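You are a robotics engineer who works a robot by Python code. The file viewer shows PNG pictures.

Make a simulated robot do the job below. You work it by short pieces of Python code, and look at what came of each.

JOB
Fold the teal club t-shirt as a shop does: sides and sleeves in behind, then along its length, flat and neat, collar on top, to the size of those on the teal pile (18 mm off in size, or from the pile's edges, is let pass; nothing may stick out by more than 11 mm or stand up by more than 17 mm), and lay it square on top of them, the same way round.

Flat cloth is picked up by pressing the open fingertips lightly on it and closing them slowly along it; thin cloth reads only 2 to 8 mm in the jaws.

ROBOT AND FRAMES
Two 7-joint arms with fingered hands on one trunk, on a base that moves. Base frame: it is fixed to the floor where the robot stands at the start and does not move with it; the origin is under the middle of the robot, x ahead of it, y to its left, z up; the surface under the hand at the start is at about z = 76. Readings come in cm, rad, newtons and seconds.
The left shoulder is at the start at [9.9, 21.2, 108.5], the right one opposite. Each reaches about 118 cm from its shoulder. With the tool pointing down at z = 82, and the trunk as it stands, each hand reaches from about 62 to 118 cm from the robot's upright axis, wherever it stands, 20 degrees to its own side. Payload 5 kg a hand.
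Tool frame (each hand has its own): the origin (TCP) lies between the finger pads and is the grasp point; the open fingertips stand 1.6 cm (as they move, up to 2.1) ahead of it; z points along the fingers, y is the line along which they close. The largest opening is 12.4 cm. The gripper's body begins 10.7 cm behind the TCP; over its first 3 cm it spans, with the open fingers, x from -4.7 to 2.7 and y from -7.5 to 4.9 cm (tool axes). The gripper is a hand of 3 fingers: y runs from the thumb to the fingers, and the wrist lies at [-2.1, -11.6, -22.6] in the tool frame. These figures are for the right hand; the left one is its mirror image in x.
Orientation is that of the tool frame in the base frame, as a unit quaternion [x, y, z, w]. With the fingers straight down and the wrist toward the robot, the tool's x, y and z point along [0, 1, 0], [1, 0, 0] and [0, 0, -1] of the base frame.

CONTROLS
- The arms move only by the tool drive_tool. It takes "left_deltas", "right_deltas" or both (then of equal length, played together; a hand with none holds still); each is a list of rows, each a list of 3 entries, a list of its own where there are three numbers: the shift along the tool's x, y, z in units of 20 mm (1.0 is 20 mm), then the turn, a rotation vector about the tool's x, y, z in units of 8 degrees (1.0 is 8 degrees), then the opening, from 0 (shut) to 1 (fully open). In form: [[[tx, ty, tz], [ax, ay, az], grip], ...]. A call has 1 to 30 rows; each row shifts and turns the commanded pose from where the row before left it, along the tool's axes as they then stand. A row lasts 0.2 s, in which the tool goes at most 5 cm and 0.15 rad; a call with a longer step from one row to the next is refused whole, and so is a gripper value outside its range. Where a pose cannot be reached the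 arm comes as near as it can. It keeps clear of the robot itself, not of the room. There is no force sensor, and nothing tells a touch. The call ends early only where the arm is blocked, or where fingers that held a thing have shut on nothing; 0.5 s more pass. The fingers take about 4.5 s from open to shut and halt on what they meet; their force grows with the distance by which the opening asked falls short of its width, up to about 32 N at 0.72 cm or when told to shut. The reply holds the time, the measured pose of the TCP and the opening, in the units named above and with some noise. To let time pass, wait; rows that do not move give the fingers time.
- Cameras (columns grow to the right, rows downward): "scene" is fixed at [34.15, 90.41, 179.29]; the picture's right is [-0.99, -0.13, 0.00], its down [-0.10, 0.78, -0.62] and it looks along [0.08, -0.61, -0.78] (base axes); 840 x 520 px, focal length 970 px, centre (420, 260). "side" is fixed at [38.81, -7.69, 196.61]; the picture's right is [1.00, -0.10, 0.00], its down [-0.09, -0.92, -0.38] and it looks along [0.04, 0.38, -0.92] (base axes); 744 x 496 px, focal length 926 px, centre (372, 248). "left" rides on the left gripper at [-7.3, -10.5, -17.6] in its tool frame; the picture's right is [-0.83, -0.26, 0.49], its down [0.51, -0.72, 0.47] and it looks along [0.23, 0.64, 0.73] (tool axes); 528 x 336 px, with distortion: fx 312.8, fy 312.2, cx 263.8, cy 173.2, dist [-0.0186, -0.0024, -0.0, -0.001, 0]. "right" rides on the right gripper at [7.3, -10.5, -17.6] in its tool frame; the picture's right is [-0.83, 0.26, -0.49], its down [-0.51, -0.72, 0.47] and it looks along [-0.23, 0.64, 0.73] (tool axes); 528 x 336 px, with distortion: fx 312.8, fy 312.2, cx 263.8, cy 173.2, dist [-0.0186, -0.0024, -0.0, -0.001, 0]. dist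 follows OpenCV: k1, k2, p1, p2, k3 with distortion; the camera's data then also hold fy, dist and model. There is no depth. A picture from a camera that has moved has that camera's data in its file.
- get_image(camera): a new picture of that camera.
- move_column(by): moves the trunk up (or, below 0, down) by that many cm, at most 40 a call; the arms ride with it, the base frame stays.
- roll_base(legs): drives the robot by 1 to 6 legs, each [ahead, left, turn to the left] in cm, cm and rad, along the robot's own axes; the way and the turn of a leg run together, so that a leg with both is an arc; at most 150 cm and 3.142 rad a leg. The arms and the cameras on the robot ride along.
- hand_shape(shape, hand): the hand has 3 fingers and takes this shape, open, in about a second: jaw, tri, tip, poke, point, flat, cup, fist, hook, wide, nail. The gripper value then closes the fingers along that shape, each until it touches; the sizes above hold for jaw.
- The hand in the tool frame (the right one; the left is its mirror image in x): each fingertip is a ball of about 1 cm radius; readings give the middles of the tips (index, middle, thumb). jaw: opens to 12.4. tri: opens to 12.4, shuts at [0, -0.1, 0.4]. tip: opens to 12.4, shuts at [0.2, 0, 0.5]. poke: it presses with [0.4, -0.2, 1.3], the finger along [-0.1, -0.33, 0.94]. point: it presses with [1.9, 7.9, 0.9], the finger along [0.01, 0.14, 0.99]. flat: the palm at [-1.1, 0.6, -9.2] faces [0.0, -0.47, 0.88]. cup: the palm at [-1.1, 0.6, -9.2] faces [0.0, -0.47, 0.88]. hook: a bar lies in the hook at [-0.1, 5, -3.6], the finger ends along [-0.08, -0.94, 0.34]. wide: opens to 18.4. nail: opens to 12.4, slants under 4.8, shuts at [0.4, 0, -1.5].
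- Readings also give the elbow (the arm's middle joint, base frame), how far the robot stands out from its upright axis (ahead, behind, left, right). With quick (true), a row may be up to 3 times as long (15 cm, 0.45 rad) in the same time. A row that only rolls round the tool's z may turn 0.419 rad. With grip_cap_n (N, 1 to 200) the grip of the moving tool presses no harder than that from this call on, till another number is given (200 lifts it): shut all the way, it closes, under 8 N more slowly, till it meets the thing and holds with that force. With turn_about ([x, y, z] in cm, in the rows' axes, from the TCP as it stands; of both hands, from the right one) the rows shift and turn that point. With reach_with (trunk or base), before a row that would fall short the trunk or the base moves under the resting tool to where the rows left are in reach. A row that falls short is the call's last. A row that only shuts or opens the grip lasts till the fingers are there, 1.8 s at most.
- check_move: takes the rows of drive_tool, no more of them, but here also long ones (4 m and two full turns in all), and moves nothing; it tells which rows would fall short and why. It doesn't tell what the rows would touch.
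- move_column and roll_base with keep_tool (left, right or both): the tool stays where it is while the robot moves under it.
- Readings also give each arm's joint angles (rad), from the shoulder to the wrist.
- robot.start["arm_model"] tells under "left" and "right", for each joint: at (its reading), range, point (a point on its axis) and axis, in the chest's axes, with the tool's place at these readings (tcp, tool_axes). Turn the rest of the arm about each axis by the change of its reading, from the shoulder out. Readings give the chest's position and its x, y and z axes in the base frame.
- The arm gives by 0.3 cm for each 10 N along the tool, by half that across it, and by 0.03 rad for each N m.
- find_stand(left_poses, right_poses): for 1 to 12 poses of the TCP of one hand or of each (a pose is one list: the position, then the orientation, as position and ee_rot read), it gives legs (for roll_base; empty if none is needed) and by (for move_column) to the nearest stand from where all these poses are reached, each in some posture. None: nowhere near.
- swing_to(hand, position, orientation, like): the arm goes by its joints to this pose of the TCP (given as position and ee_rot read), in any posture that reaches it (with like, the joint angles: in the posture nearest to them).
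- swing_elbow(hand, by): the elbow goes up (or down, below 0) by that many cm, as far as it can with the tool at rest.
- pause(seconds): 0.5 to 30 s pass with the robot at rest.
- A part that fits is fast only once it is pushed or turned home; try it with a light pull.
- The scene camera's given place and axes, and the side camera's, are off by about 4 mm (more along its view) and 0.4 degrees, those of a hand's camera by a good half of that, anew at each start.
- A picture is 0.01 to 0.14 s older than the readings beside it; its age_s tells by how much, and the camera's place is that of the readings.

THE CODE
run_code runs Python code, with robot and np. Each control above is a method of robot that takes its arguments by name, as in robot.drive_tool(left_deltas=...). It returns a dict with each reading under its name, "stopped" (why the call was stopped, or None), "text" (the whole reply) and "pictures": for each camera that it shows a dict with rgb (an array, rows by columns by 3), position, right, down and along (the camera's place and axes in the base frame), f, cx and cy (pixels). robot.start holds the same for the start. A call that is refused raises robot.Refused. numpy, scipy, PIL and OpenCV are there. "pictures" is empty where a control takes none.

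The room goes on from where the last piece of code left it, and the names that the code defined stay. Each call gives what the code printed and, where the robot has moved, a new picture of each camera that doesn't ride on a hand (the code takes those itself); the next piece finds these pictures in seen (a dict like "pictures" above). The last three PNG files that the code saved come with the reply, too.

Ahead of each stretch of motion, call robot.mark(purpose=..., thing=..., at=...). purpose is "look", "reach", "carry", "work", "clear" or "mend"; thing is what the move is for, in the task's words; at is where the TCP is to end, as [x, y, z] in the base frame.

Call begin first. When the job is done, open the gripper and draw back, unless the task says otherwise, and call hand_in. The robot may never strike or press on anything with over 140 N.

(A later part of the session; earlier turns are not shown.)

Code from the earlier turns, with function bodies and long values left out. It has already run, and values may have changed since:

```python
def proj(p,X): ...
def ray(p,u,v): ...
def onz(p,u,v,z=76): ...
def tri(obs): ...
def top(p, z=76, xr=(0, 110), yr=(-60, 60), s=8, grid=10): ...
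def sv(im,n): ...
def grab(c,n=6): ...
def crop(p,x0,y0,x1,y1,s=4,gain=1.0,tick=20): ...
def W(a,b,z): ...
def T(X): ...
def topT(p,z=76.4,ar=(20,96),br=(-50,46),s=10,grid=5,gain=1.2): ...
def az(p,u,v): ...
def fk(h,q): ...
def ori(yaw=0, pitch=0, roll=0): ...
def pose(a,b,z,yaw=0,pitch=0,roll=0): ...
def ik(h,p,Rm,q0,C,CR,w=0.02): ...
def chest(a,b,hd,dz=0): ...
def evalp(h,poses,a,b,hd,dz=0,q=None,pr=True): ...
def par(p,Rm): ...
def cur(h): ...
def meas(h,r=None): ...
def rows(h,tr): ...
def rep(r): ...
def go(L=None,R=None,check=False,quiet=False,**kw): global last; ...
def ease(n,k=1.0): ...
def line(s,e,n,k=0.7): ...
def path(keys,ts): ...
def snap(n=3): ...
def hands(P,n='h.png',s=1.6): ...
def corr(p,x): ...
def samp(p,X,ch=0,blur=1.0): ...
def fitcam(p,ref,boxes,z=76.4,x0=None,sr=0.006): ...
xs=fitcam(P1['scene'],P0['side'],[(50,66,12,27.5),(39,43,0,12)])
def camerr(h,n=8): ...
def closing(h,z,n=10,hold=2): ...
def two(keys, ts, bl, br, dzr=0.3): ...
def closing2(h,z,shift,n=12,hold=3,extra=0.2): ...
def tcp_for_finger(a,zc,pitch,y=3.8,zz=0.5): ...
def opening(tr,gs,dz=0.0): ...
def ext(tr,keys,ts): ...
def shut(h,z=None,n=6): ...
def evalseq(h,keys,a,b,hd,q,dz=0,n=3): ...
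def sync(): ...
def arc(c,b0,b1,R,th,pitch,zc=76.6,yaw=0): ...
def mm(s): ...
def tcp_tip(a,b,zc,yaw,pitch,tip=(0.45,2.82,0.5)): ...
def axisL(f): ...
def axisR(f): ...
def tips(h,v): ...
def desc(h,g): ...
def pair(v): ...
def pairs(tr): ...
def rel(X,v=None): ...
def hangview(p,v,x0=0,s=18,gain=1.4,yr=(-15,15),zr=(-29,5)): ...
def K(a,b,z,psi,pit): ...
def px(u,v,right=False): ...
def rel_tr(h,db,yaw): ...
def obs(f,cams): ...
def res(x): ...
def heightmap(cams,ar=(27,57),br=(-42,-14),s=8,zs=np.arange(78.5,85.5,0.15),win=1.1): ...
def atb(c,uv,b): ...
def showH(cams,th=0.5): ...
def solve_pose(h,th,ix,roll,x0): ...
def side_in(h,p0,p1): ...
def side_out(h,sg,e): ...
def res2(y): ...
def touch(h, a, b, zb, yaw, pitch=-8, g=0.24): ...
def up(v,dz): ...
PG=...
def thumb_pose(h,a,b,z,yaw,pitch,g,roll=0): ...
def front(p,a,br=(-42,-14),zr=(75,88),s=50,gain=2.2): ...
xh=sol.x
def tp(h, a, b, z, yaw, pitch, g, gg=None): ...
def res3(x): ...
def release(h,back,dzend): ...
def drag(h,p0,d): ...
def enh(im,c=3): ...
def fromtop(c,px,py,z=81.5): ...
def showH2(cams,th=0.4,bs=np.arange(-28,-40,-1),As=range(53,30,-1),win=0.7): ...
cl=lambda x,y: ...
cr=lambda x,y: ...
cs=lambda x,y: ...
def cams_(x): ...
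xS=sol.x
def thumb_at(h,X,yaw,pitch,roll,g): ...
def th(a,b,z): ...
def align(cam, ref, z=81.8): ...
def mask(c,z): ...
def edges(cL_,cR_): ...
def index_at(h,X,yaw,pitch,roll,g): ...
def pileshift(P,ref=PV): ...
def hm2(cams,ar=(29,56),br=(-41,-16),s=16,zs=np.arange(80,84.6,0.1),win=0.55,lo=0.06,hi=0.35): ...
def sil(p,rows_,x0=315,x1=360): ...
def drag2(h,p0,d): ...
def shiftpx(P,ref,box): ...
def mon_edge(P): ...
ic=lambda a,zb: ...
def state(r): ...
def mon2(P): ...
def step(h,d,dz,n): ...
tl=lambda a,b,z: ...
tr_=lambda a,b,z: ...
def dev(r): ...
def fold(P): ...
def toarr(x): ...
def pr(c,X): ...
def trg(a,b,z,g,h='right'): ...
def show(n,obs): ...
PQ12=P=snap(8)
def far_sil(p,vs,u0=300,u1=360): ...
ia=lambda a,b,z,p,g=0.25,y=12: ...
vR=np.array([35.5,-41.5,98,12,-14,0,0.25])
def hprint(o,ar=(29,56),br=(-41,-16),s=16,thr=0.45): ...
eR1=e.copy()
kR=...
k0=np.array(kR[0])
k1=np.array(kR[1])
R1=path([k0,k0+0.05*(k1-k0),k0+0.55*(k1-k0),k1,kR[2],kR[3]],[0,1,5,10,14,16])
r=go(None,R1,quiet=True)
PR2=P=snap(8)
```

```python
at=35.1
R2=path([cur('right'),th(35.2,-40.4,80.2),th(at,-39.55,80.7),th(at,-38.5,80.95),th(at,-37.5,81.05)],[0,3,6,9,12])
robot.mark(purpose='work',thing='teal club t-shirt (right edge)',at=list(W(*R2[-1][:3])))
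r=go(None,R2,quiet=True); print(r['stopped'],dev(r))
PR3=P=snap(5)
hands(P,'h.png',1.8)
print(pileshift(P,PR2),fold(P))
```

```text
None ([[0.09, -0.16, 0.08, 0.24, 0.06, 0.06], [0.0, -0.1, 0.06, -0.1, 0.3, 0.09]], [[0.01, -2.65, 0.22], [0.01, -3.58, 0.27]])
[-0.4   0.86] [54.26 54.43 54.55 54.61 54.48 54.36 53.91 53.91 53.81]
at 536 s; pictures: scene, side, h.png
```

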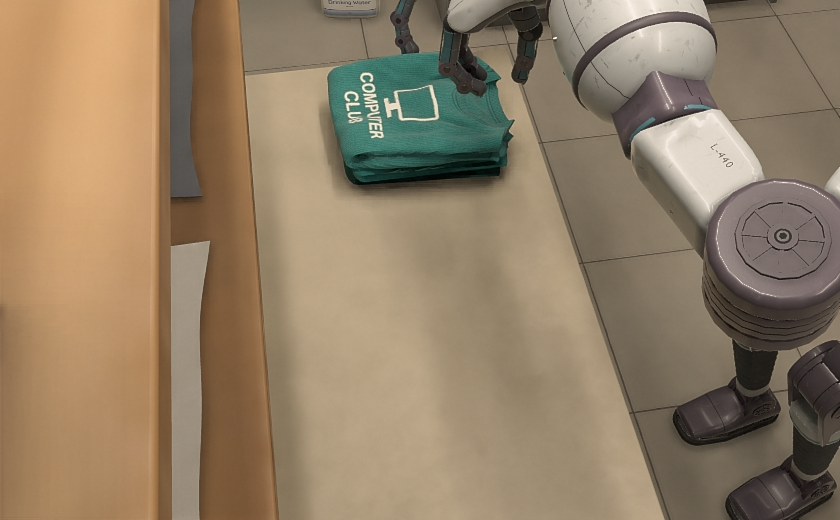

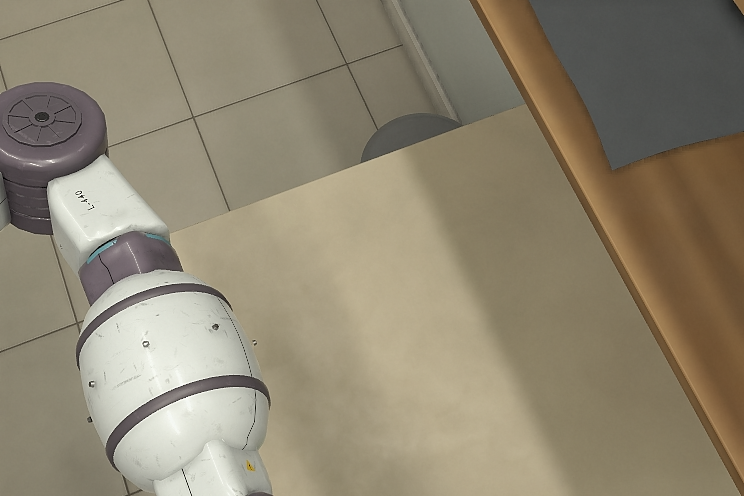

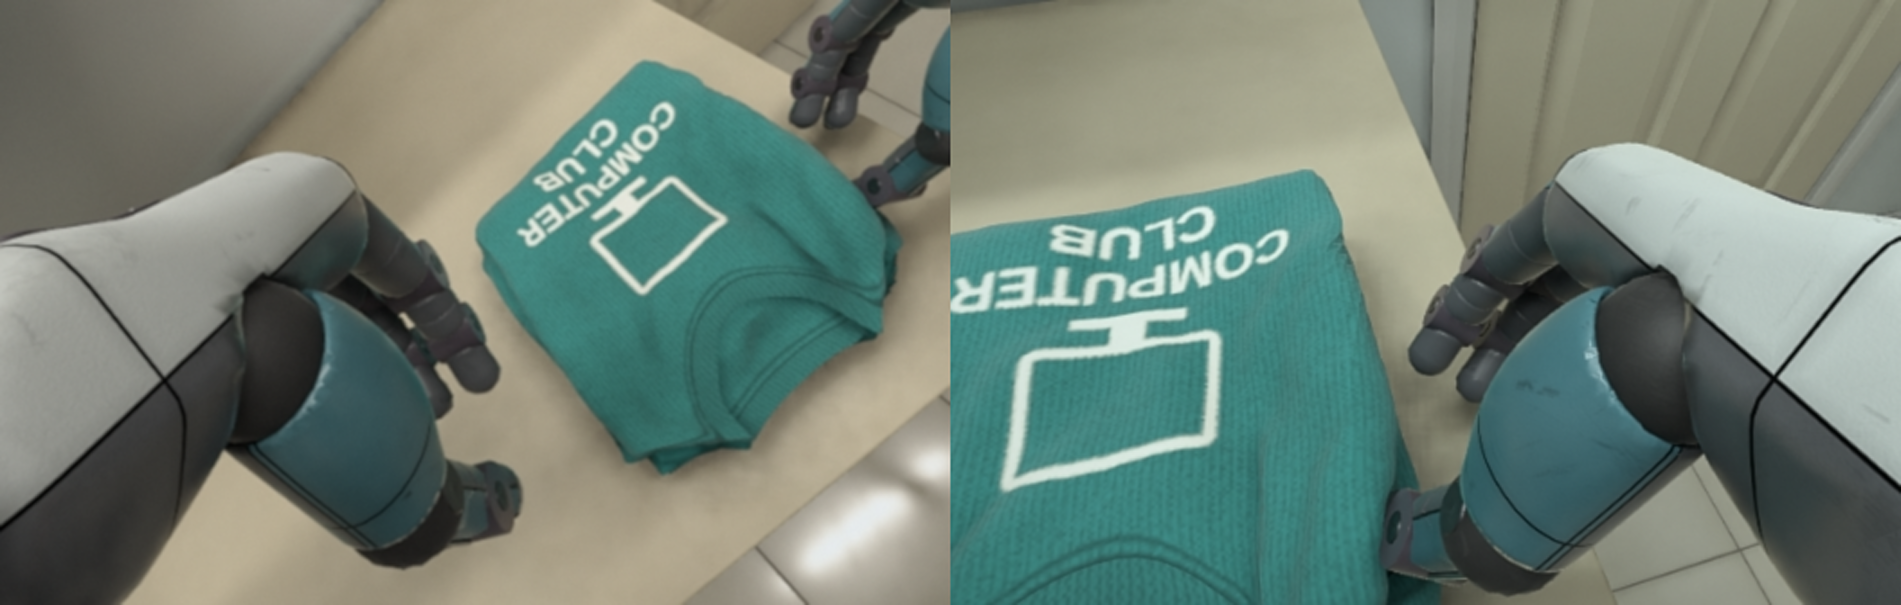

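```python
k0=np.array(cur('right')); k1=np.array(th(at,-38.4,82.0)); k2=np.array(th(at,-40.6,84.6)); k3=np.array(th(at,-42.0,88.0))
R3=path([k0,k1,k2,k3,k3+0.5*(vR-k3),k3+0.95*(vR-k3),vR],[0,3,7,10,15,19,20])
print(np.round(np.abs(np.diff(np.array([k0]+list(R3)),axis=0)).max(0),2))
robot.mark(purpose='clear',thing='teal club t-shirt',at=list(W(*vR[:3])))
r=go(None,R3,quiet=True); print(r['stopped'],dev(r))
PR4=P=snap(8)
cL=corr(P['left'],xS[:6]); cR=corr(P['right'],xS[6:]); cS=corr(P['scene'],xs)
e=edges(cL,cR); print(np.hstack([e,eR1[:,1:]]).round(2))
o=hm2([cL,cR]); hprint(o)
sv(np.hstack([np.array(topT(c,z=81.8,ar=(26,57),br=(-43,-14),s=28,grid=2,gain=1.7)) for c in (cL,cR)]),'t.png')
hands(P,'h.png',1.8)
print(pileshift(P,PR2),fold(P))
```

```text
[0.33 0.61 1.22 5.56 1.32 3.71 0.02]
None ([[0.07, -0.18, 0.09, 0.24, 0.06, 0.06], [-0.06, -0.09, 0.0, -0.12, 0.12, -0.24]], [[0.01, -2.65, 0.22], [0.06, -2.56, 0.37]])
[[ 31.   -17.73 -37.45 -18.   -37.67]
 [ 32.   -16.6  -38.67 -16.82 -38.72]
 [ 33.   -16.78 -38.72 -17.08 -39.3 ]
 [ 34.   -16.92 -38.95 -17.2  -40.03]
 [ 35.   -16.95 -39.03 -17.2  -40.15]
 [ 36.   -16.95 -39.03 -17.18 -39.92]
 [ 37.   -16.98 -39.1  -17.2  -39.88]
 [ 38.   -17.05 -39.12 -17.28 -39.8 ]
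 [ 39.   -17.18 -39.15 -17.4  -39.75]
 [ 40.   -17.18 -39.1  -17.38 -39.62]
 [ 41.   -17.2  -39.03 -17.35 -39.48]
 [ 42.   -17.15 -38.88 -17.28 -39.28]
 [ 43.   -17.08 -38.78 -17.23 -39.12]
 [ 44.   -17.08 -38.72 -17.2  -39.03]
 [ 45.   -17.1  -38.67 -17.23 -38.92]
 [ 46.   -17.18 -38.6  -17.28 -38.85]
 [ 47.   -17.28 -38.48 -17.38 -38.65]
 [ 48.   -17.45 -38.38 -17.55 -38.48]
 [ 49.   -17.6  -38.4  -17.65 -38.5 ]
 [ 50.   -17.65 -38.55 -17.75 -38.65]
 [ 51.   -18.38 -38.5  -18.48 -38.62]
 [ 52.   -18.62 -38.35 -18.65 -38.42]
 [ 53.   -19.   -38.2  -19.15 -38.28]
 [ 54.   -27.72 -37.85 -28.1  -37.9 ]]
      -17  -18  -19  -20  -21  -22  -23  -24  -25  -26  -27  -28  -29  -30  -31  -32  -33  -34  -35  -36  -37  -38  -39  -40
  54    .    .    .    .    .    .    .    .    .    .    .  0.8  0.7  0.8  0.9  0.8  1.0    .    .    .    .    .    .    .
  53    .    .    .    .  1.7  1.8    .  1.7    .    .  1.1  0.9  0.8    .  1.1  1.2  1.4  1.5  1.6  1.7  1.8    .    .    .
  52    .    .    .  1.9  2.0  2.0  2.0  2.0    .    .    .    .    .    .    .    .  1.5  1.5  1.6  1.7  1.8    .    .    .
  51    .    .    .  1.9  2.0  2.0  2.0  2.1  2.0    .    .    .  0.7    .    .    .  1.4  1.4  1.5  1.7  1.9    .    .    .
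  50    .    .  1.6  1.9  1.9  1.9  2.1  2.1    .    .    .    .  0.6    .    .    .  1.2  1.4  1.5  1.8  2.0  2.0    .    .
  49    .    .  1.6  1.9  2.0    .    .    .    .    .    .    .    .    .    .    .    .    .    .  2.1  2.2  2.2    .    .
  48    .  1.3  1.8  2.0  2.0  1.5  1.3  1.1    .    .    .    .    .    .    .    .    .    .    .  2.3  2.5    .    .    .
  47    .  1.7  1.9  2.0  2.0  1.7  1.5  1.4  1.4  1.3    .    .    .    .  0.8  1.0  1.1  1.3  2.1  2.4  2.7    .    .    .
  46    .  1.8  2.0  2.1  2.0  1.7  1.5  1.6  1.5    .    .    .    .    .  1.0  1.0  1.2  1.4  2.1  2.3  2.7    .    .    .
  45    .    .  2.2  2.2  2.1  1.7  1.6  1.7    .    .    .    .    .    .    .  1.0  1.2  1.5  2.0  2.3  2.8  2.7    .    .
  44    .    .    .  2.3  2.1  1.7  1.7  1.8    .  1.5  1.3  1.3  1.3  1.4  1.3    .  1.2  1.7  1.9  2.3  2.7  2.9    .    .
  43    .    .  2.3  2.4  2.2  1.7  1.8  1.7    .  1.4  1.3  1.3  1.4  1.6  1.5    .  1.3  1.7  1.9  2.3  2.7  2.8    .    .
  42    .    .  2.3  2.4  2.2  1.7  1.8  1.7    .  1.4  1.4  1.4  1.6  1.7  1.6    .  1.1  1.6  1.9  2.4  2.7  2.9    .    .
  41    .    .  2.4  2.4  2.2  1.8  1.8  1.8    .  1.5  1.6  1.6  1.8  1.9  1.8    .  1.2  1.4  2.2  2.6  2.8  2.9    .    .
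  40    .  2.3  2.4  2.3  2.2  1.9  1.9  1.4    .  1.9  1.8  1.8  1.9  2.0    .  1.6  1.4  1.5  2.0  2.5  2.8  2.9    .    .
  39    .  2.4  2.4  2.3  2.1  2.0  1.9  1.8  2.0  2.0  2.0  2.0  2.1  2.2  2.1  1.9  1.6  1.8  2.0  2.3  2.7  2.8    .    .
  38    .  2.4  2.4  2.1  2.1  2.0  1.9  1.9  2.0  2.0  2.0  2.0  2.1  2.1  2.1  1.9  1.8  1.9  2.1  2.3  2.9  2.9    .    .
  37    .    .  2.3  2.1  2.0  1.9  1.9  2.0  2.0  1.8  1.8  1.9  1.9  1.9  2.0  1.8  1.7  2.0  2.2  2.9  3.1  3.1    .    .
  36    .  2.4    .  2.0  1.9  1.8  2.0  2.0  1.9  1.8  1.7  1.7  1.8  1.7  1.6  1.6  1.7  2.0  2.3  2.9  3.1  3.2    .    .
  35    .  2.5    .  1.9  1.8  1.8  2.0  2.0  2.0  1.6  1.4  1.4  1.5  1.5  1.4  1.4  1.5  2.1  2.4  2.9  3.2    .    .    .
  34    .  2.6  2.6  1.9  1.9  1.8  2.0  2.0  1.6  1.4  1.3  1.0  0.9  1.0  1.2  1.2  1.3  2.1  2.4  3.0  3.2    .    .    .
  33    .  2.8  2.7  1.9  1.8  1.7  1.8  1.6  1.5  1.3  1.1  0.9  0.1  0.8  0.8  1.1  1.3  2.0  2.4  3.1    .    .    .    .
  32    .    .  2.9  1.9  1.7  1.6  1.1  1.2  1.5  0.1  0.0  0.0  0.0  0.0  0.7  0.8  1.4  2.0  2.3  2.2  2.2    .    .    .
  31    .    .  1.5  1.5  1.7  1.5  0.9  0.9  0.9  0.0  0.0  0.0  0.0  0.0  0.2  1.0  1.2  2.0  2.3  2.2    .    .    .    .
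  30    .    .    .    .  1.6  1.4  1.1  1.1  0.0  0.0  0.0  0.0  0.0  0.0  0.2  1.2  1.3  1.9    .    .    .    .    .    .
median 81.7999999999999 max 83.19999999999982 p97 82.89999999999984
[-0.41  0.84] [54.26 54.44 54.55 54.6  54.46 54.36 53.93 53.92 53.81]
at 541 s; pictures: scene, side, t.png, h.png
```

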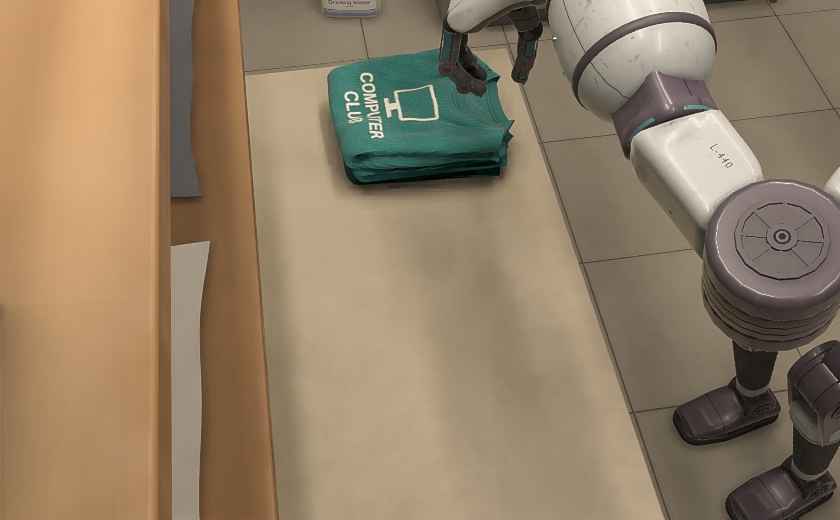

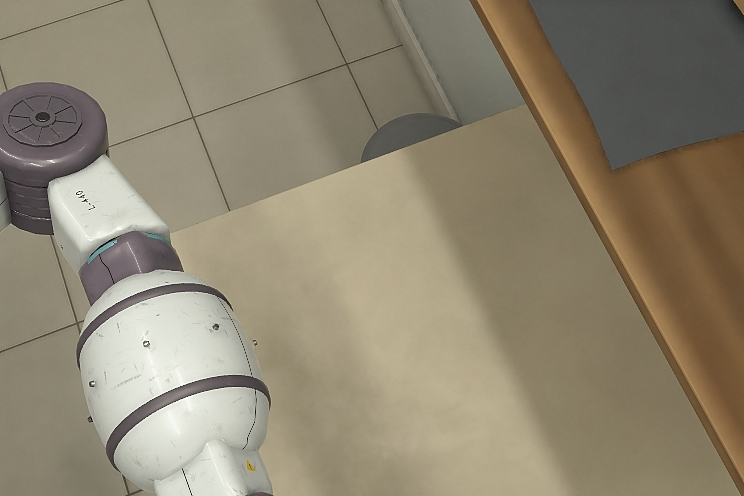

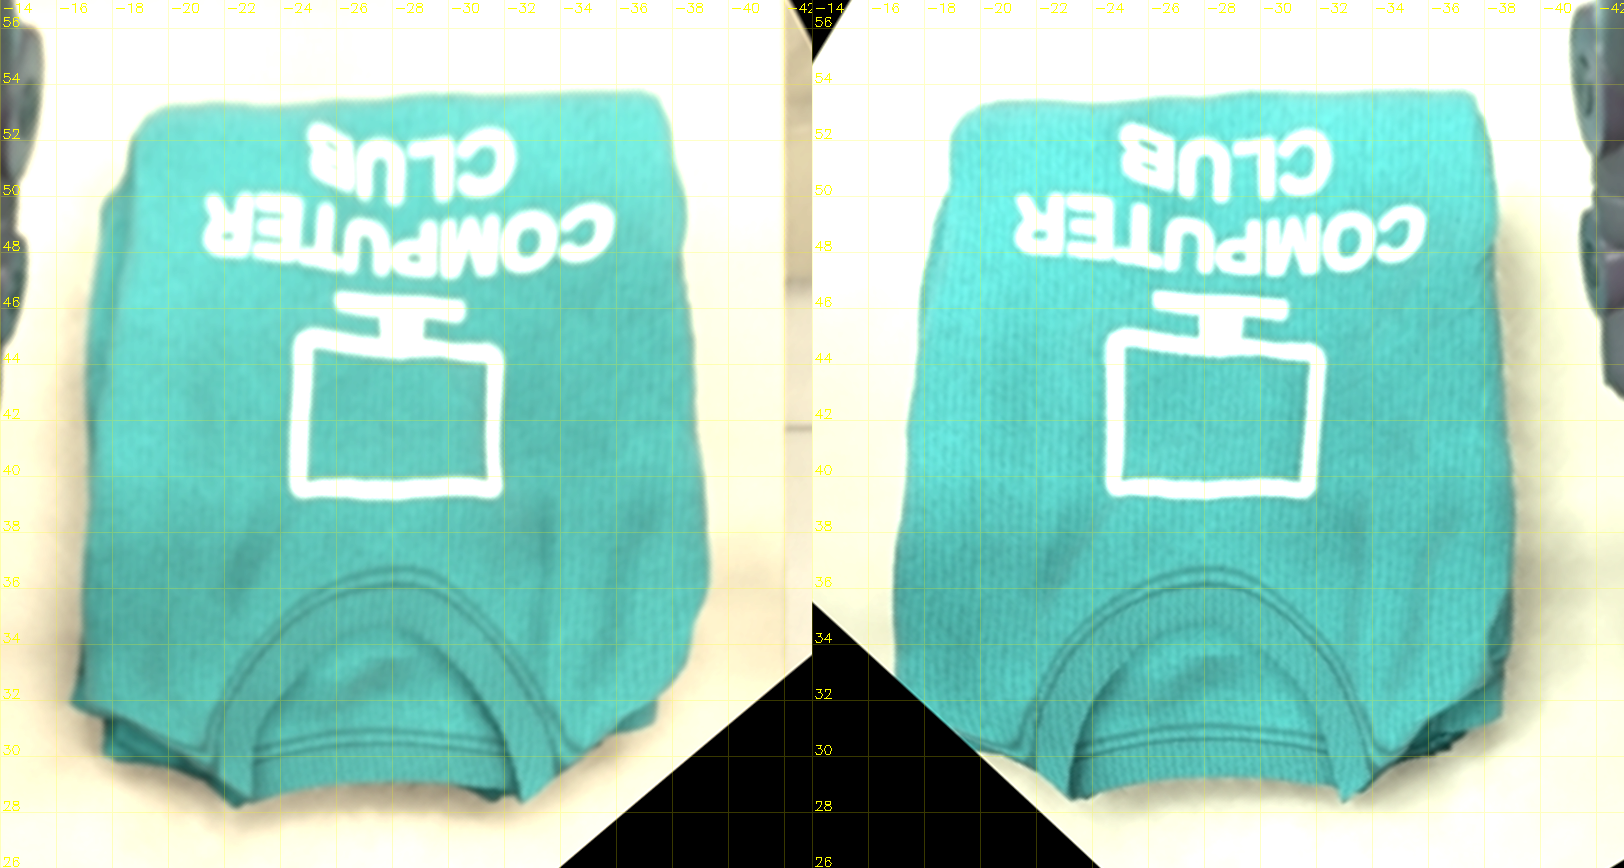

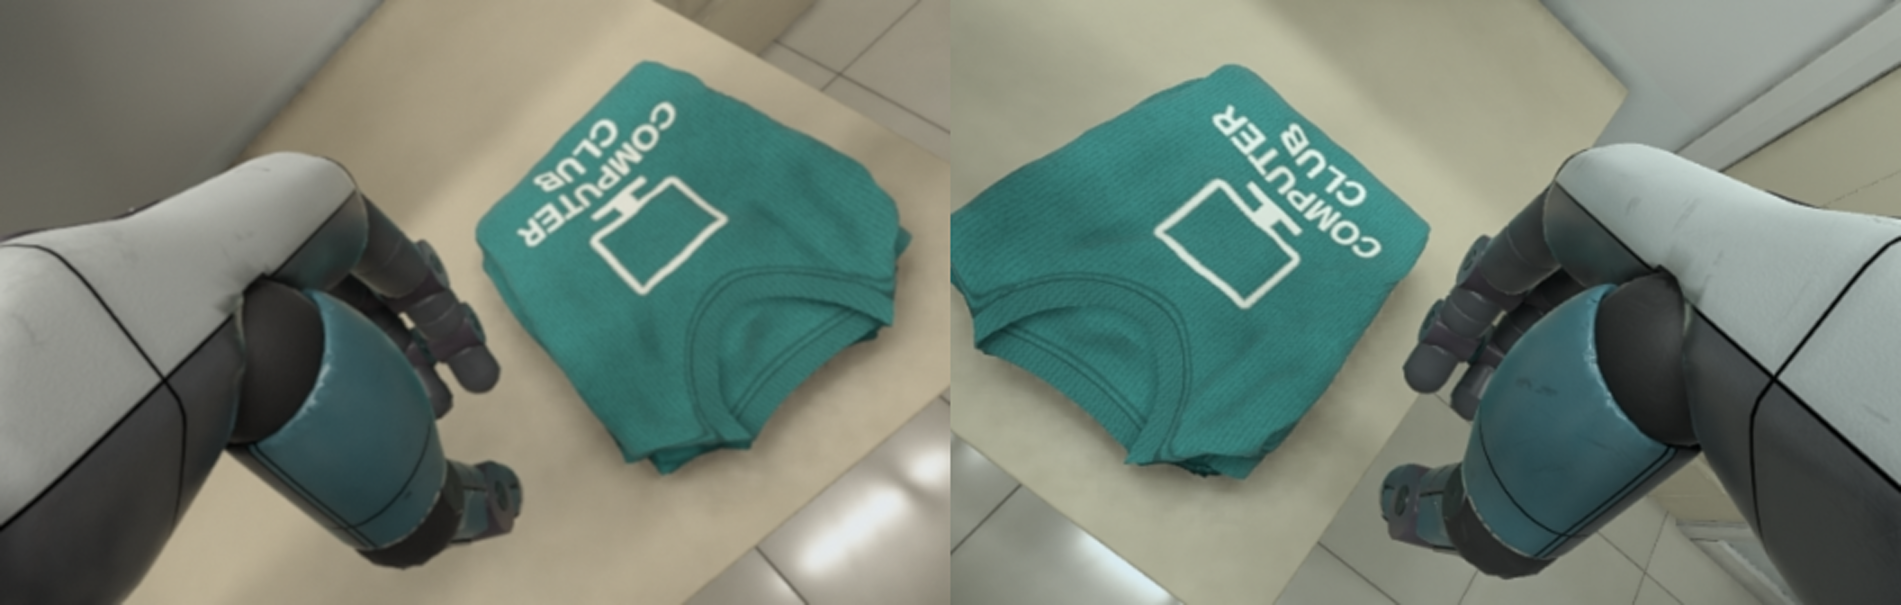

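```python
camsR4=(cL,cR,cS); eR4=e.copy(); oR4=o
out=[]
for k,v in list(globals().items()):
    if isinstance(v,dict) and 'right' in v and isinstance(v['right'],dict) and 'rgb' in v['right']:
        p=v['right']; X=T(p['position'])
        d=W(42,-37,79)-p['position']; z=d@p['along']; u=p['cx']+p['f']*(d@p['right'])/z; vv=p['cy']+p['f']*(d@p['down'])/z
        out.append((k,np.round(X,0).tolist(),int(u),int(vv)))
for x in out: print(x)
```

```text
('P', [28.0, -36.0, 117.0], 204, 190)
('p', [28.0, -36.0, 118.0], 204, 191)
('P0', [51.0, -3.0, 116.0], 362, 473)
('st', [51.0, -3.0, 116.0], 362, 473)
('P1', [38.0, -2.0, 98.0], 519, 478)
('P2', [38.0, -3.0, 95.0], 573, 487)
('P3', [51.0, -3.0, 113.0], 375, 661)
('P4', [24.0, -3.0, 90.0], 515, 365)
('P5', [29.0, -3.0, 99.0], 466, 423)
('P6', [50.0, -3.0, 95.0], 669, 808)
('P7', [47.0, -2.0, 95.0], 645, 712)
('P8', [47.0, -3.0, 100.0], 523, 647)
('P9', [47.0, -3.0, 100.0], 523, 647)
('P10', [47.0, -3.0, 100.0], 521, 647)
('P11', [47.0, -3.0, 100.0], 522, 648)
('P12', [46.0, -3.0, 102.0], 492, 617)
('P13', [29.0, -3.0, 111.0], 387, 364)
('Pn', [29.0, -3.0, 111.0], 387, 364)
('P14', [46.0, -5.0, 102.0], 461, 615)
('P15', [39.0, -4.0, 96.0], 549, 508)
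('P16', [32.0, -2.0, 99.0], 484, 379)
('P17', [32.0, -2.0, 95.0], 537, 372)
('P18', [32.0, -2.0, 95.0], 537, 372)
('P19', [32.0, -2.0, 100.0], 474, 374)
('P20', [19.0, -2.0, 133.0], 302, 313)
('P21', [18.0, -2.0, 133.0], 302, 315)
('P22', [64.0, -2.0, 99.0], 494, 928)
('P23', [60.0, -2.0, 103.0], 475, 868)
('P24', [35.0, -2.0, 99.0], 504, 432)
('P25', [35.0, -1.0, 95.0], 571, 445)
('P26', [34.0, -2.0, 97.0], 523, 419)
('P27', [28.0, -2.0, 96.0], 513, 348)
('P28', [34.0, -3.0, 100.0], 487, 416)
('P29', [45.0, -3.0, 99.0], 505, 490)
('P30', [40.0, -13.0, 107.0], 325, 556)
('P31', [40.0, -13.0, 107.0], 325, 557)
('P32', [40.0, -13.0, 107.0], 325, 557)
('P33', [40.0, -13.0, 107.0], 325, 557)
('P34', [40.0, -13.0, 107.0], 325, 557)
('P35', [40.0, -13.0, 107.0], 325, 557)
('P36', [40.0, -13.0, 107.0], 325, 557)
('P37', [61.0, -28.0, 104.0], -855, 474)
('P38', [57.0, -25.0, 95.0], -3312, 837)
('P39', [57.0, -25.0, 95.0], -3420, 848)
('P40', [57.0, -23.0, 102.0], -943, 516)
('P41', [59.0, 19.0, 101.0], 2842, -1287)
('P42', [59.0, -1.0, 105.0], 3757, -1525)
('PA', [24.0, -33.0, 122.0], 231, 213)
('PB', [27.0, -36.0, 115.0], 209, 199)
('PC', [38.0, -32.0, 101.0], 243, 224)
('PD', [29.0, -36.0, 116.0], 202, 188)
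('PE', [39.0, -32.0, 113.0], 178, 278)
('PF', [20.0, -35.0, 102.0], 333, 192)
('PG', [28.0, -43.0, 111.0], 252, 216)
('PH', [10.0, -33.0, 89.0], 269, 261)
('PI', [17.0, -34.0, 95.0], 303, 243)
('PJ', [14.0, -33.0, 95.0], 299, 263)
('PK', [14.0, -33.0, 95.0], 299, 263)
('PL', [12.0, -30.0, 93.0], 318, 241)
('PM', [7.0, -30.0, 96.0], 306, 235)
('PN', [28.0, -36.0, 118.0], 204, 191)
('PO', [39.0, -32.0, 103.0], 180, 341)
('PP', [28.0, -36.0, 118.0], 204, 190)
('PQ', [31.0, -28.0, 100.0], 236, 218)
('PR0', [29.0, -28.0, 100.0], 253, 224)
('PR', [29.0, -37.0, 110.0], 193, 190)
('PS0', [30.0, -29.0, 102.0], 236, 236)
('PS', [28.0, -36.0, 118.0], 204, 189)
('PT0', [23.0, -30.0, 100.0], 234, 139)
('PT1', [25.0, -30.0, 100.0], 239, 153)
('PT', [28.0, -36.0, 117.0], 203, 190)
('Q', [28.0, -36.0, 117.0], 204, 190)
('PU0', [30.0, -36.0, 102.0], 225, 223)
('PU', [28.0, -36.0, 118.0], 203, 190)
('PV0', [31.0, -28.0, 104.0], 283, 198)
('PV', [28.0, -36.0, 118.0], 204, 190)
('PW0', [30.0, -37.0, 101.0], 212, 228)
('PW1', [30.0, -37.0, 101.0], 224, 224)
('PW', [28.0, -36.0, 117.0], 204, 190)
('PX', [28.0, -36.0, 117.0], 204, 190)
('PY0', [38.0, -31.0, 102.0], 192, 330)
('PY1', [39.0, -31.0, 102.0], 185, 341)
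('PY', [28.0, -36.0, 118.0], 204, 189)
('PZ0', [26.0, -22.0, 102.0], 356, 234)
('PZ1', [26.0, -23.0, 102.0], 357, 235)
('PZ2', [25.0, -23.0, 102.0], 363, 224)
('PZ3', [26.0, -23.0, 102.0], 358, 234)
('PZ4', [36.0, -32.0, 102.0], 210, 316)
('PZ5', [38.0, -32.0, 102.0], 193, 337)
('PZ6', [40.0, -32.0, 102.0], 169, 366)
('Q1', [28.0, -36.0, 117.0], 205, 190)
('Q2', [13.0, -33.0, 91.0], 244, 251)
('Q3', [16.0, -34.0, 91.0], 237, 265)
('Q4', [16.0, -34.0, 91.0], 239, 263)
('Q5', [15.0, -34.0, 91.0], 239, 258)
('P_', [15.0, -34.0, 91.0], 239, 258)
('PQ5', [15.0, -34.0, 91.0], 239, 258)
('PQ6', [15.0, -34.0, 91.0], 239, 257)
('PQ7', [15.0, -34.0, 91.0], 240, 256)
('PQ8', [15.0, -34.0, 91.0], 241, 255)
('PQ9', [14.0, -34.0, 91.0], 242, 252)
('PQ10', [14.0, -35.0, 89.0], 237, 235)
('PQ11', [13.0, -35.0, 90.0], 239, 235)
('PQ12', [13.0, -35.0, 90.0], 239, 235)
('PQ13', [12.0, -34.0, 90.0], 245, 238)
('PQ14', [14.0, -34.0, 91.0], 241, 250)
('PR1', [28.0, -35.0, 117.0], 204, 190)
('PR2', [29.0, -41.0, 100.0], 169, 225)
('PR3', [29.0, -36.0, 101.0], 223, 216)
('PR4', [28.0, -36.0, 117.0], 204, 190)
at 541 s; pictures: none, as the robot has not moved
```

```python
names=['P20','P30','P36','P39','P40','PA','PB','PG','PH','PK','PL','PM']
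ims=[]
for n in names:
    im=np.clip(globals()[n]['right']['rgb'].astype(float)*1.4,0,255).astype(np.uint8).copy()
    import cv2
    cv2.putText(im,n,(5,25),cv2.FONT_HERSHEY_SIMPLEX,0.8,(255,0,0),2); ims.append(im)
sv(np.vstack([np.hstack(ims[i:i+3]) for i in range(0,12,3)]),'c.png')
```

```text
at 541 s; pictures: c.png
```

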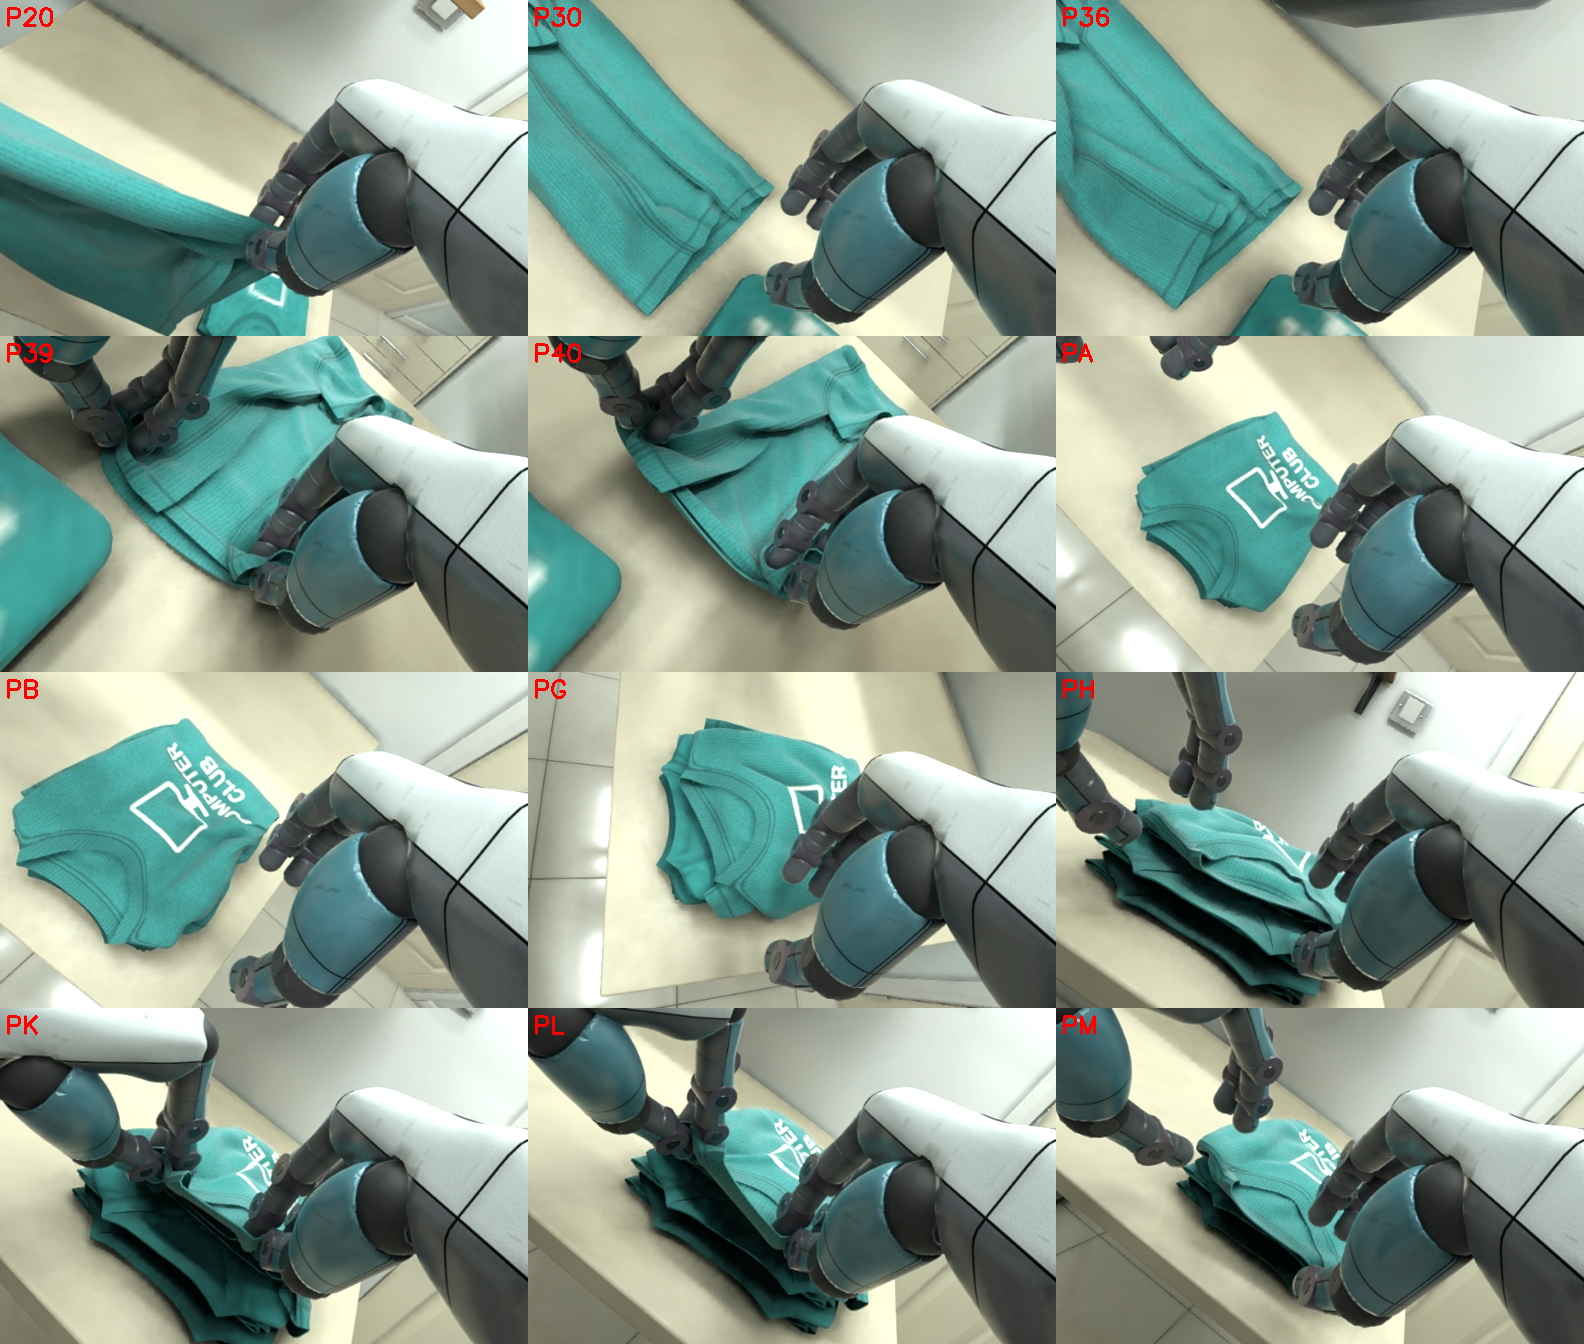

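```python
cR12=corr(PQ12['right'],xh[6:])
for z in (76.5,76.8,77.1):
    print(z,[np.round(T(onz(cR12,u,v,z))[:2],2).tolist() for u,v in [(216,311),(220,304),(224,296),(226,290),(228,285)]])
for z in (78.5,78.8,79.1):
    print(z,[np.round(T(onz(cR12,u,v,z))[:2],2).tolist() for u,v in [(228,284),(232,281),(235,276)]])
ims=[]
for n in ['P20','P21']:
    for h in ['left','right']:
        ims.append(np.array(topT(globals()[n][h],z=79.0,ar=(26,57),br=(-43,-14),s=14,grid=2,gain=1.7)))
row1=np.hstack(ims)
ims=[np.array(topT(corr(globals()[n]['scene'],xs),z=79.0,ar=(26,57),br=(-43,-14),s=14,grid=2,gain=1.7)) for n in ['P5','P13','P20','P30']]
sv(np.vstack([row1,np.hstack(ims)]),'t.png')
```

```text
76.5 [[32.37, -37.92], [33.32, -38.02], [34.48, -38.1], [35.35, -38.1], [36.16, -38.12]]
76.8 [[31.91, -37.84], [32.84, -37.94], [33.98, -38.03], [34.83, -38.02], [35.61, -38.04]]
77.1 [[31.46, -37.77], [32.37, -37.87], [33.47, -37.95], [34.3, -37.94], [35.06, -37.96]]
78.5 [[32.63, -37.57], [33.28, -37.77], [34.13, -37.87]]
78.8 [[32.08, -37.49], [32.71, -37.69], [33.54, -37.78]]
79.1 [[31.53, -37.41], [32.14, -37.6], [32.95, -37.7]]
at 541 s; pictures: t.png
```

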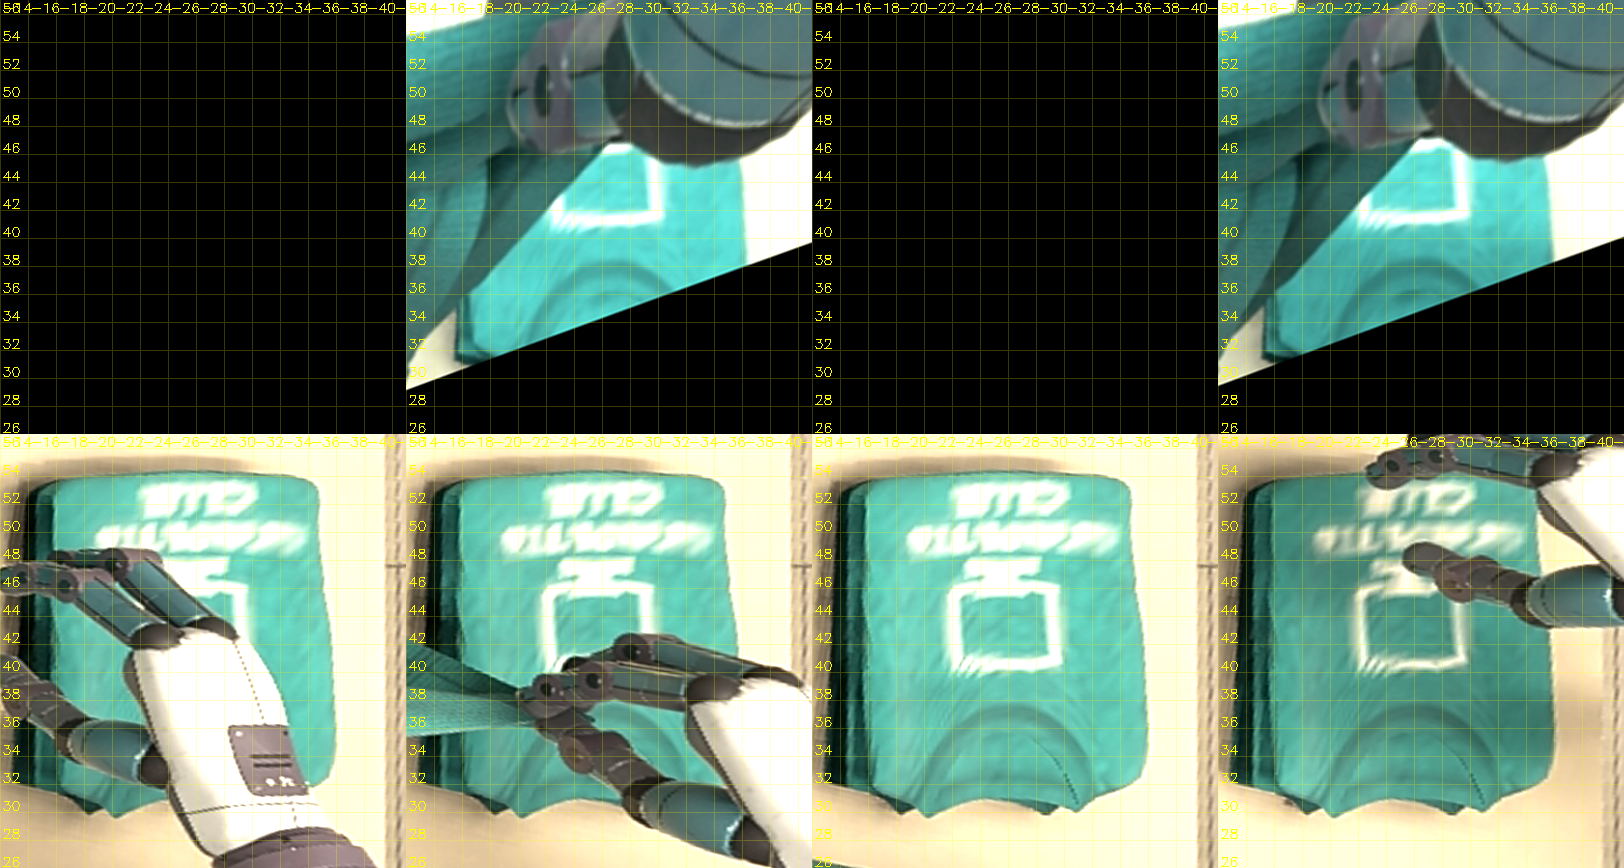

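```python
def gam(im,g=0.55,gain=1.0): 
    x=np.array(im).astype(float)/255; return (np.clip(gain*x**g,0,1)*255).astype(np.uint8)
A=[topT(PR2['right'],z=80.2,ar=(29,56),br=(-42,-33),s=40,grid=1,gain=1.5),topT(PR3['right'],z=80.2,ar=(29,56),br=(-42,-33),s=40,grid=1,gain=1.5),topT(camsR4[1],z=80.2,ar=(29,56),br=(-42,-33),s=40,grid=1,gain=1.5),topT(PG['right'],z=80.2,ar=(29,56),br=(-42,-33),s=40,grid=1,gain=1.5)]
sv(np.hstack([np.array(a) for a in A]),'t.png')
```

```text
at 541 s; pictures: t.png
```

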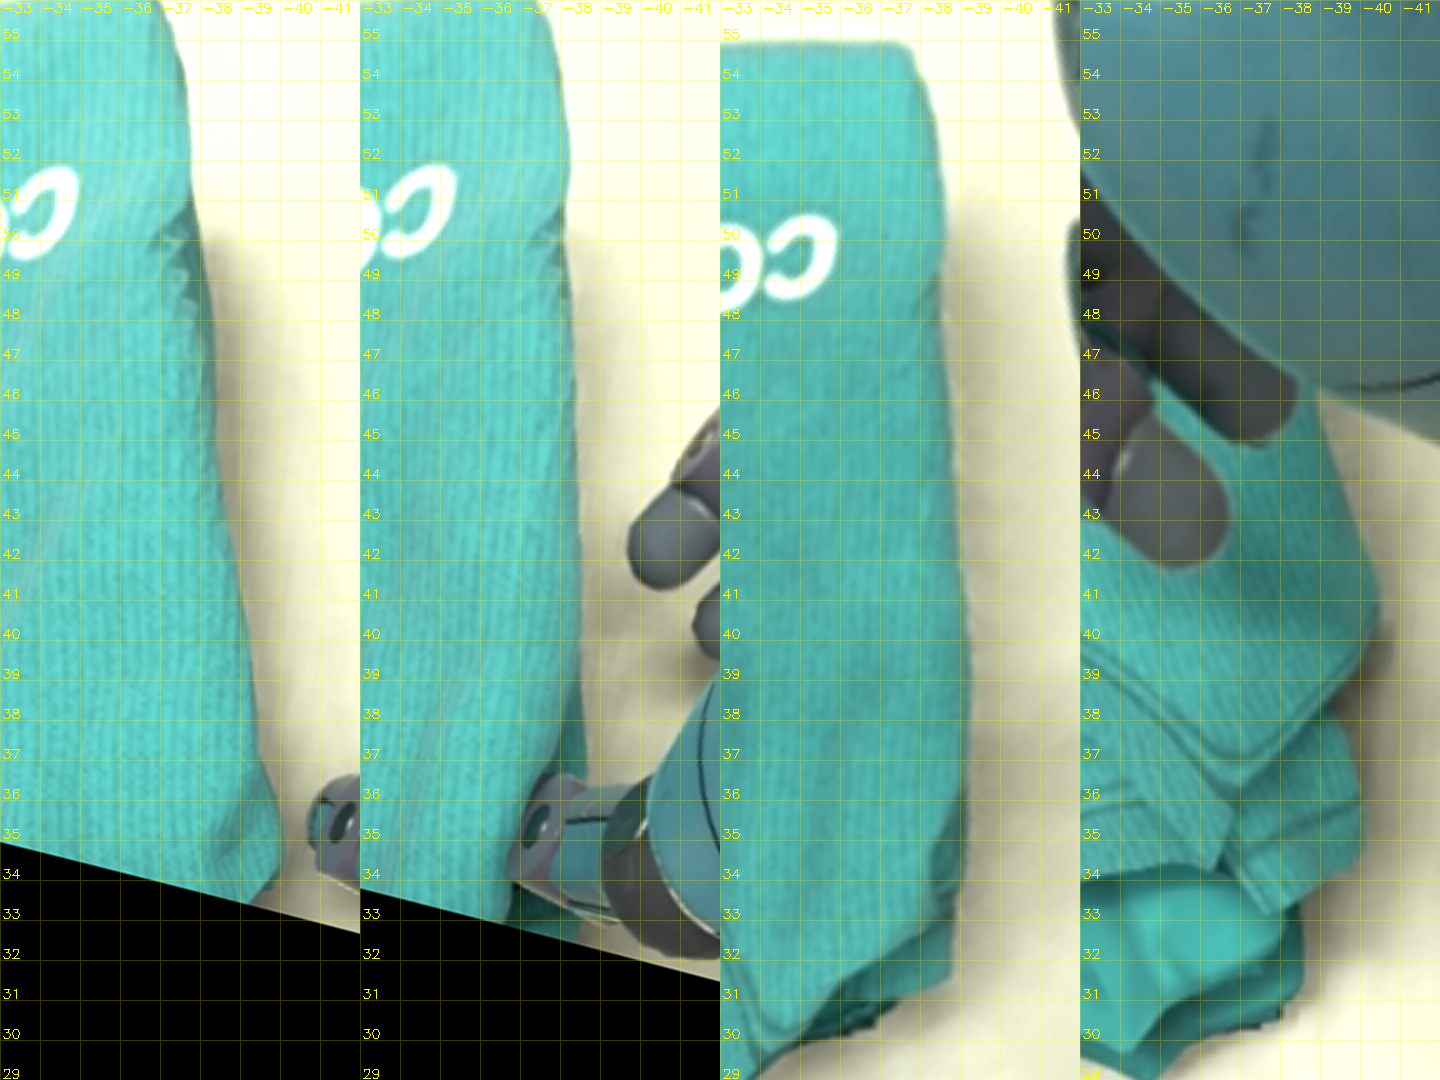

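```python
ir=lambda a,b,zu,g=0.3: np.array(index_at('right',np.array([a,b,zu+1.6]),-5,0,26,g))
il=lambda a,b,zu,g=0.3: np.array(index_at('left',np.array([a,b,zu+1.4]),0,0,-26,g))
for v,h in [(ir(41,-37.9,82.0),'right'),(il(34,-18,81.8),'left')]: print(np.round(v,1),np.round(tips(h,v),1).tolist())
def ease(k0,k1): return [k0,k0+0.06*(k1-k0),k0+0.55*(k1-k0),k1]
kR=ease(np.array(cur('right')),ir(40.6,-38.6,86.5))+[ir(41,-38.2,83.2),ir(41,-37.8,82.0),ir(41,-36.5,81.85)]
kL=ease(np.array(cur('left')),il(33.8,-17.2,86.5))+[il(34,-17.7,83.1),il(34,-18.1,81.9),il(34,-19.3,81.75)]
ts=[0,1,5,9,13,17,24]
R=path(kR,ts); L=path(kL,ts)
print(np.round(np.abs(np.diff(np.array([kR[0]]+list(R)),axis=0)).max(0),2))
c=go(L,R,check=True,quiet=True)
```

```text
[ 38.1 -38.6  83.7  -5.    0.   26.    0.3] [[41.0, -37.9, 83.6], [40.8, -40.1, 82.5], [35.2, -38.2, 83.2]]
[ 31.2 -17.   83.3   0.    0.  -26.    0.3] [[34.0, -18.0, 83.2], [34.0, -15.8, 82.1], [28.3, -17.2, 82.8]]
[0.3  0.3  1.35 2.51 2.06 3.83 0.01]
every row is in reach
left fingertips at the last pose, as now bent (base frame): [[37.9, -9.0, 83.3], [37.2, -6.8, 82.2], [32.8, -9.6, 83.0]]
right fingertips at the last pose, as now bent (base frame): [[49.4, -23.3, 83.6], [49.9, -25.5, 82.4], [44.5, -25.2, 83.2]]
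at 541 s; pictures: scene, side
```

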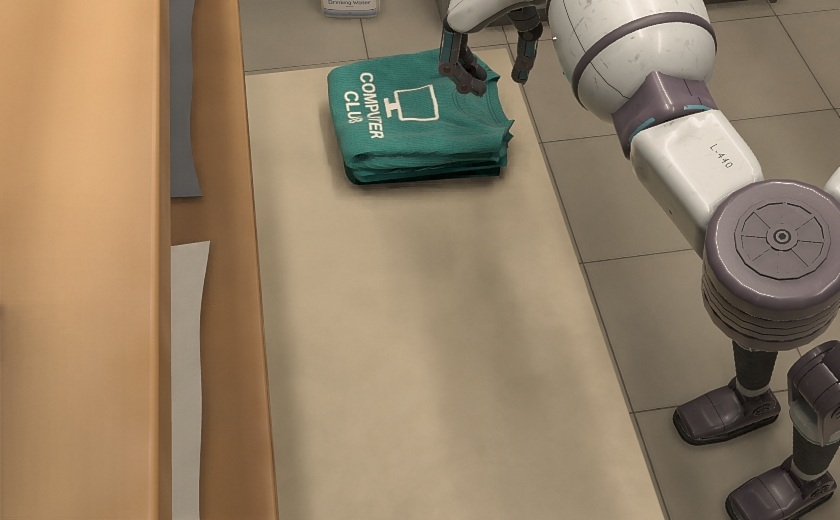

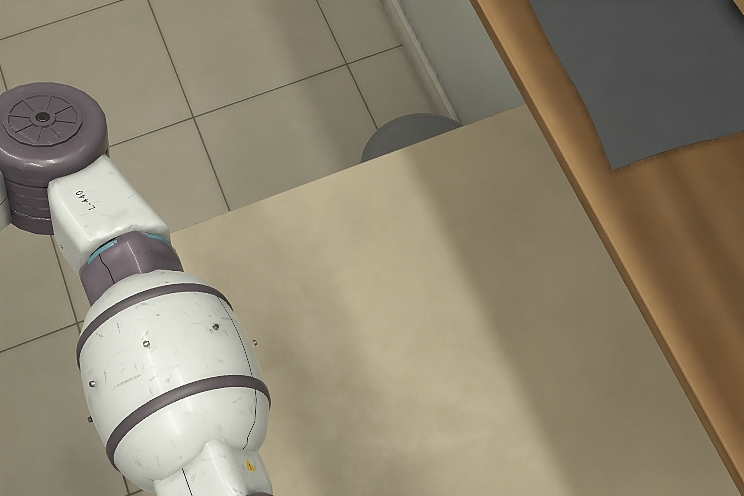

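```python
robot.mark(purpose='work',thing='teal club t-shirt (sides)',at=list(W(*R[-1][:3])))
r=go(L,R,quiet=True); print(r['stopped'],dev(r))
PR5=P=snap(5)
hands(P,'h.png',1.8)
sv(topT(P['scene'],z=81.5,ar=(24,62),br=(-46,-10),s=24,grid=2,gain=1.6),'t.png')
print(pileshift(P,PR4),fold(P))
```

```text
None ([[0.05, -0.12, 0.09, 0.14, -0.02, 0.23], [0.06, -0.03, 0.01, -0.1, 0.25, -0.16]], [[0.16, -2.92, 0.25], [0.04, -2.84, 0.45]])
[ 0.14 -0.12] [54.24 54.43 54.55 54.6  54.49 54.37 53.93 53.92 53.82]
at 546 s; pictures: scene, side, h.png, t.png
```

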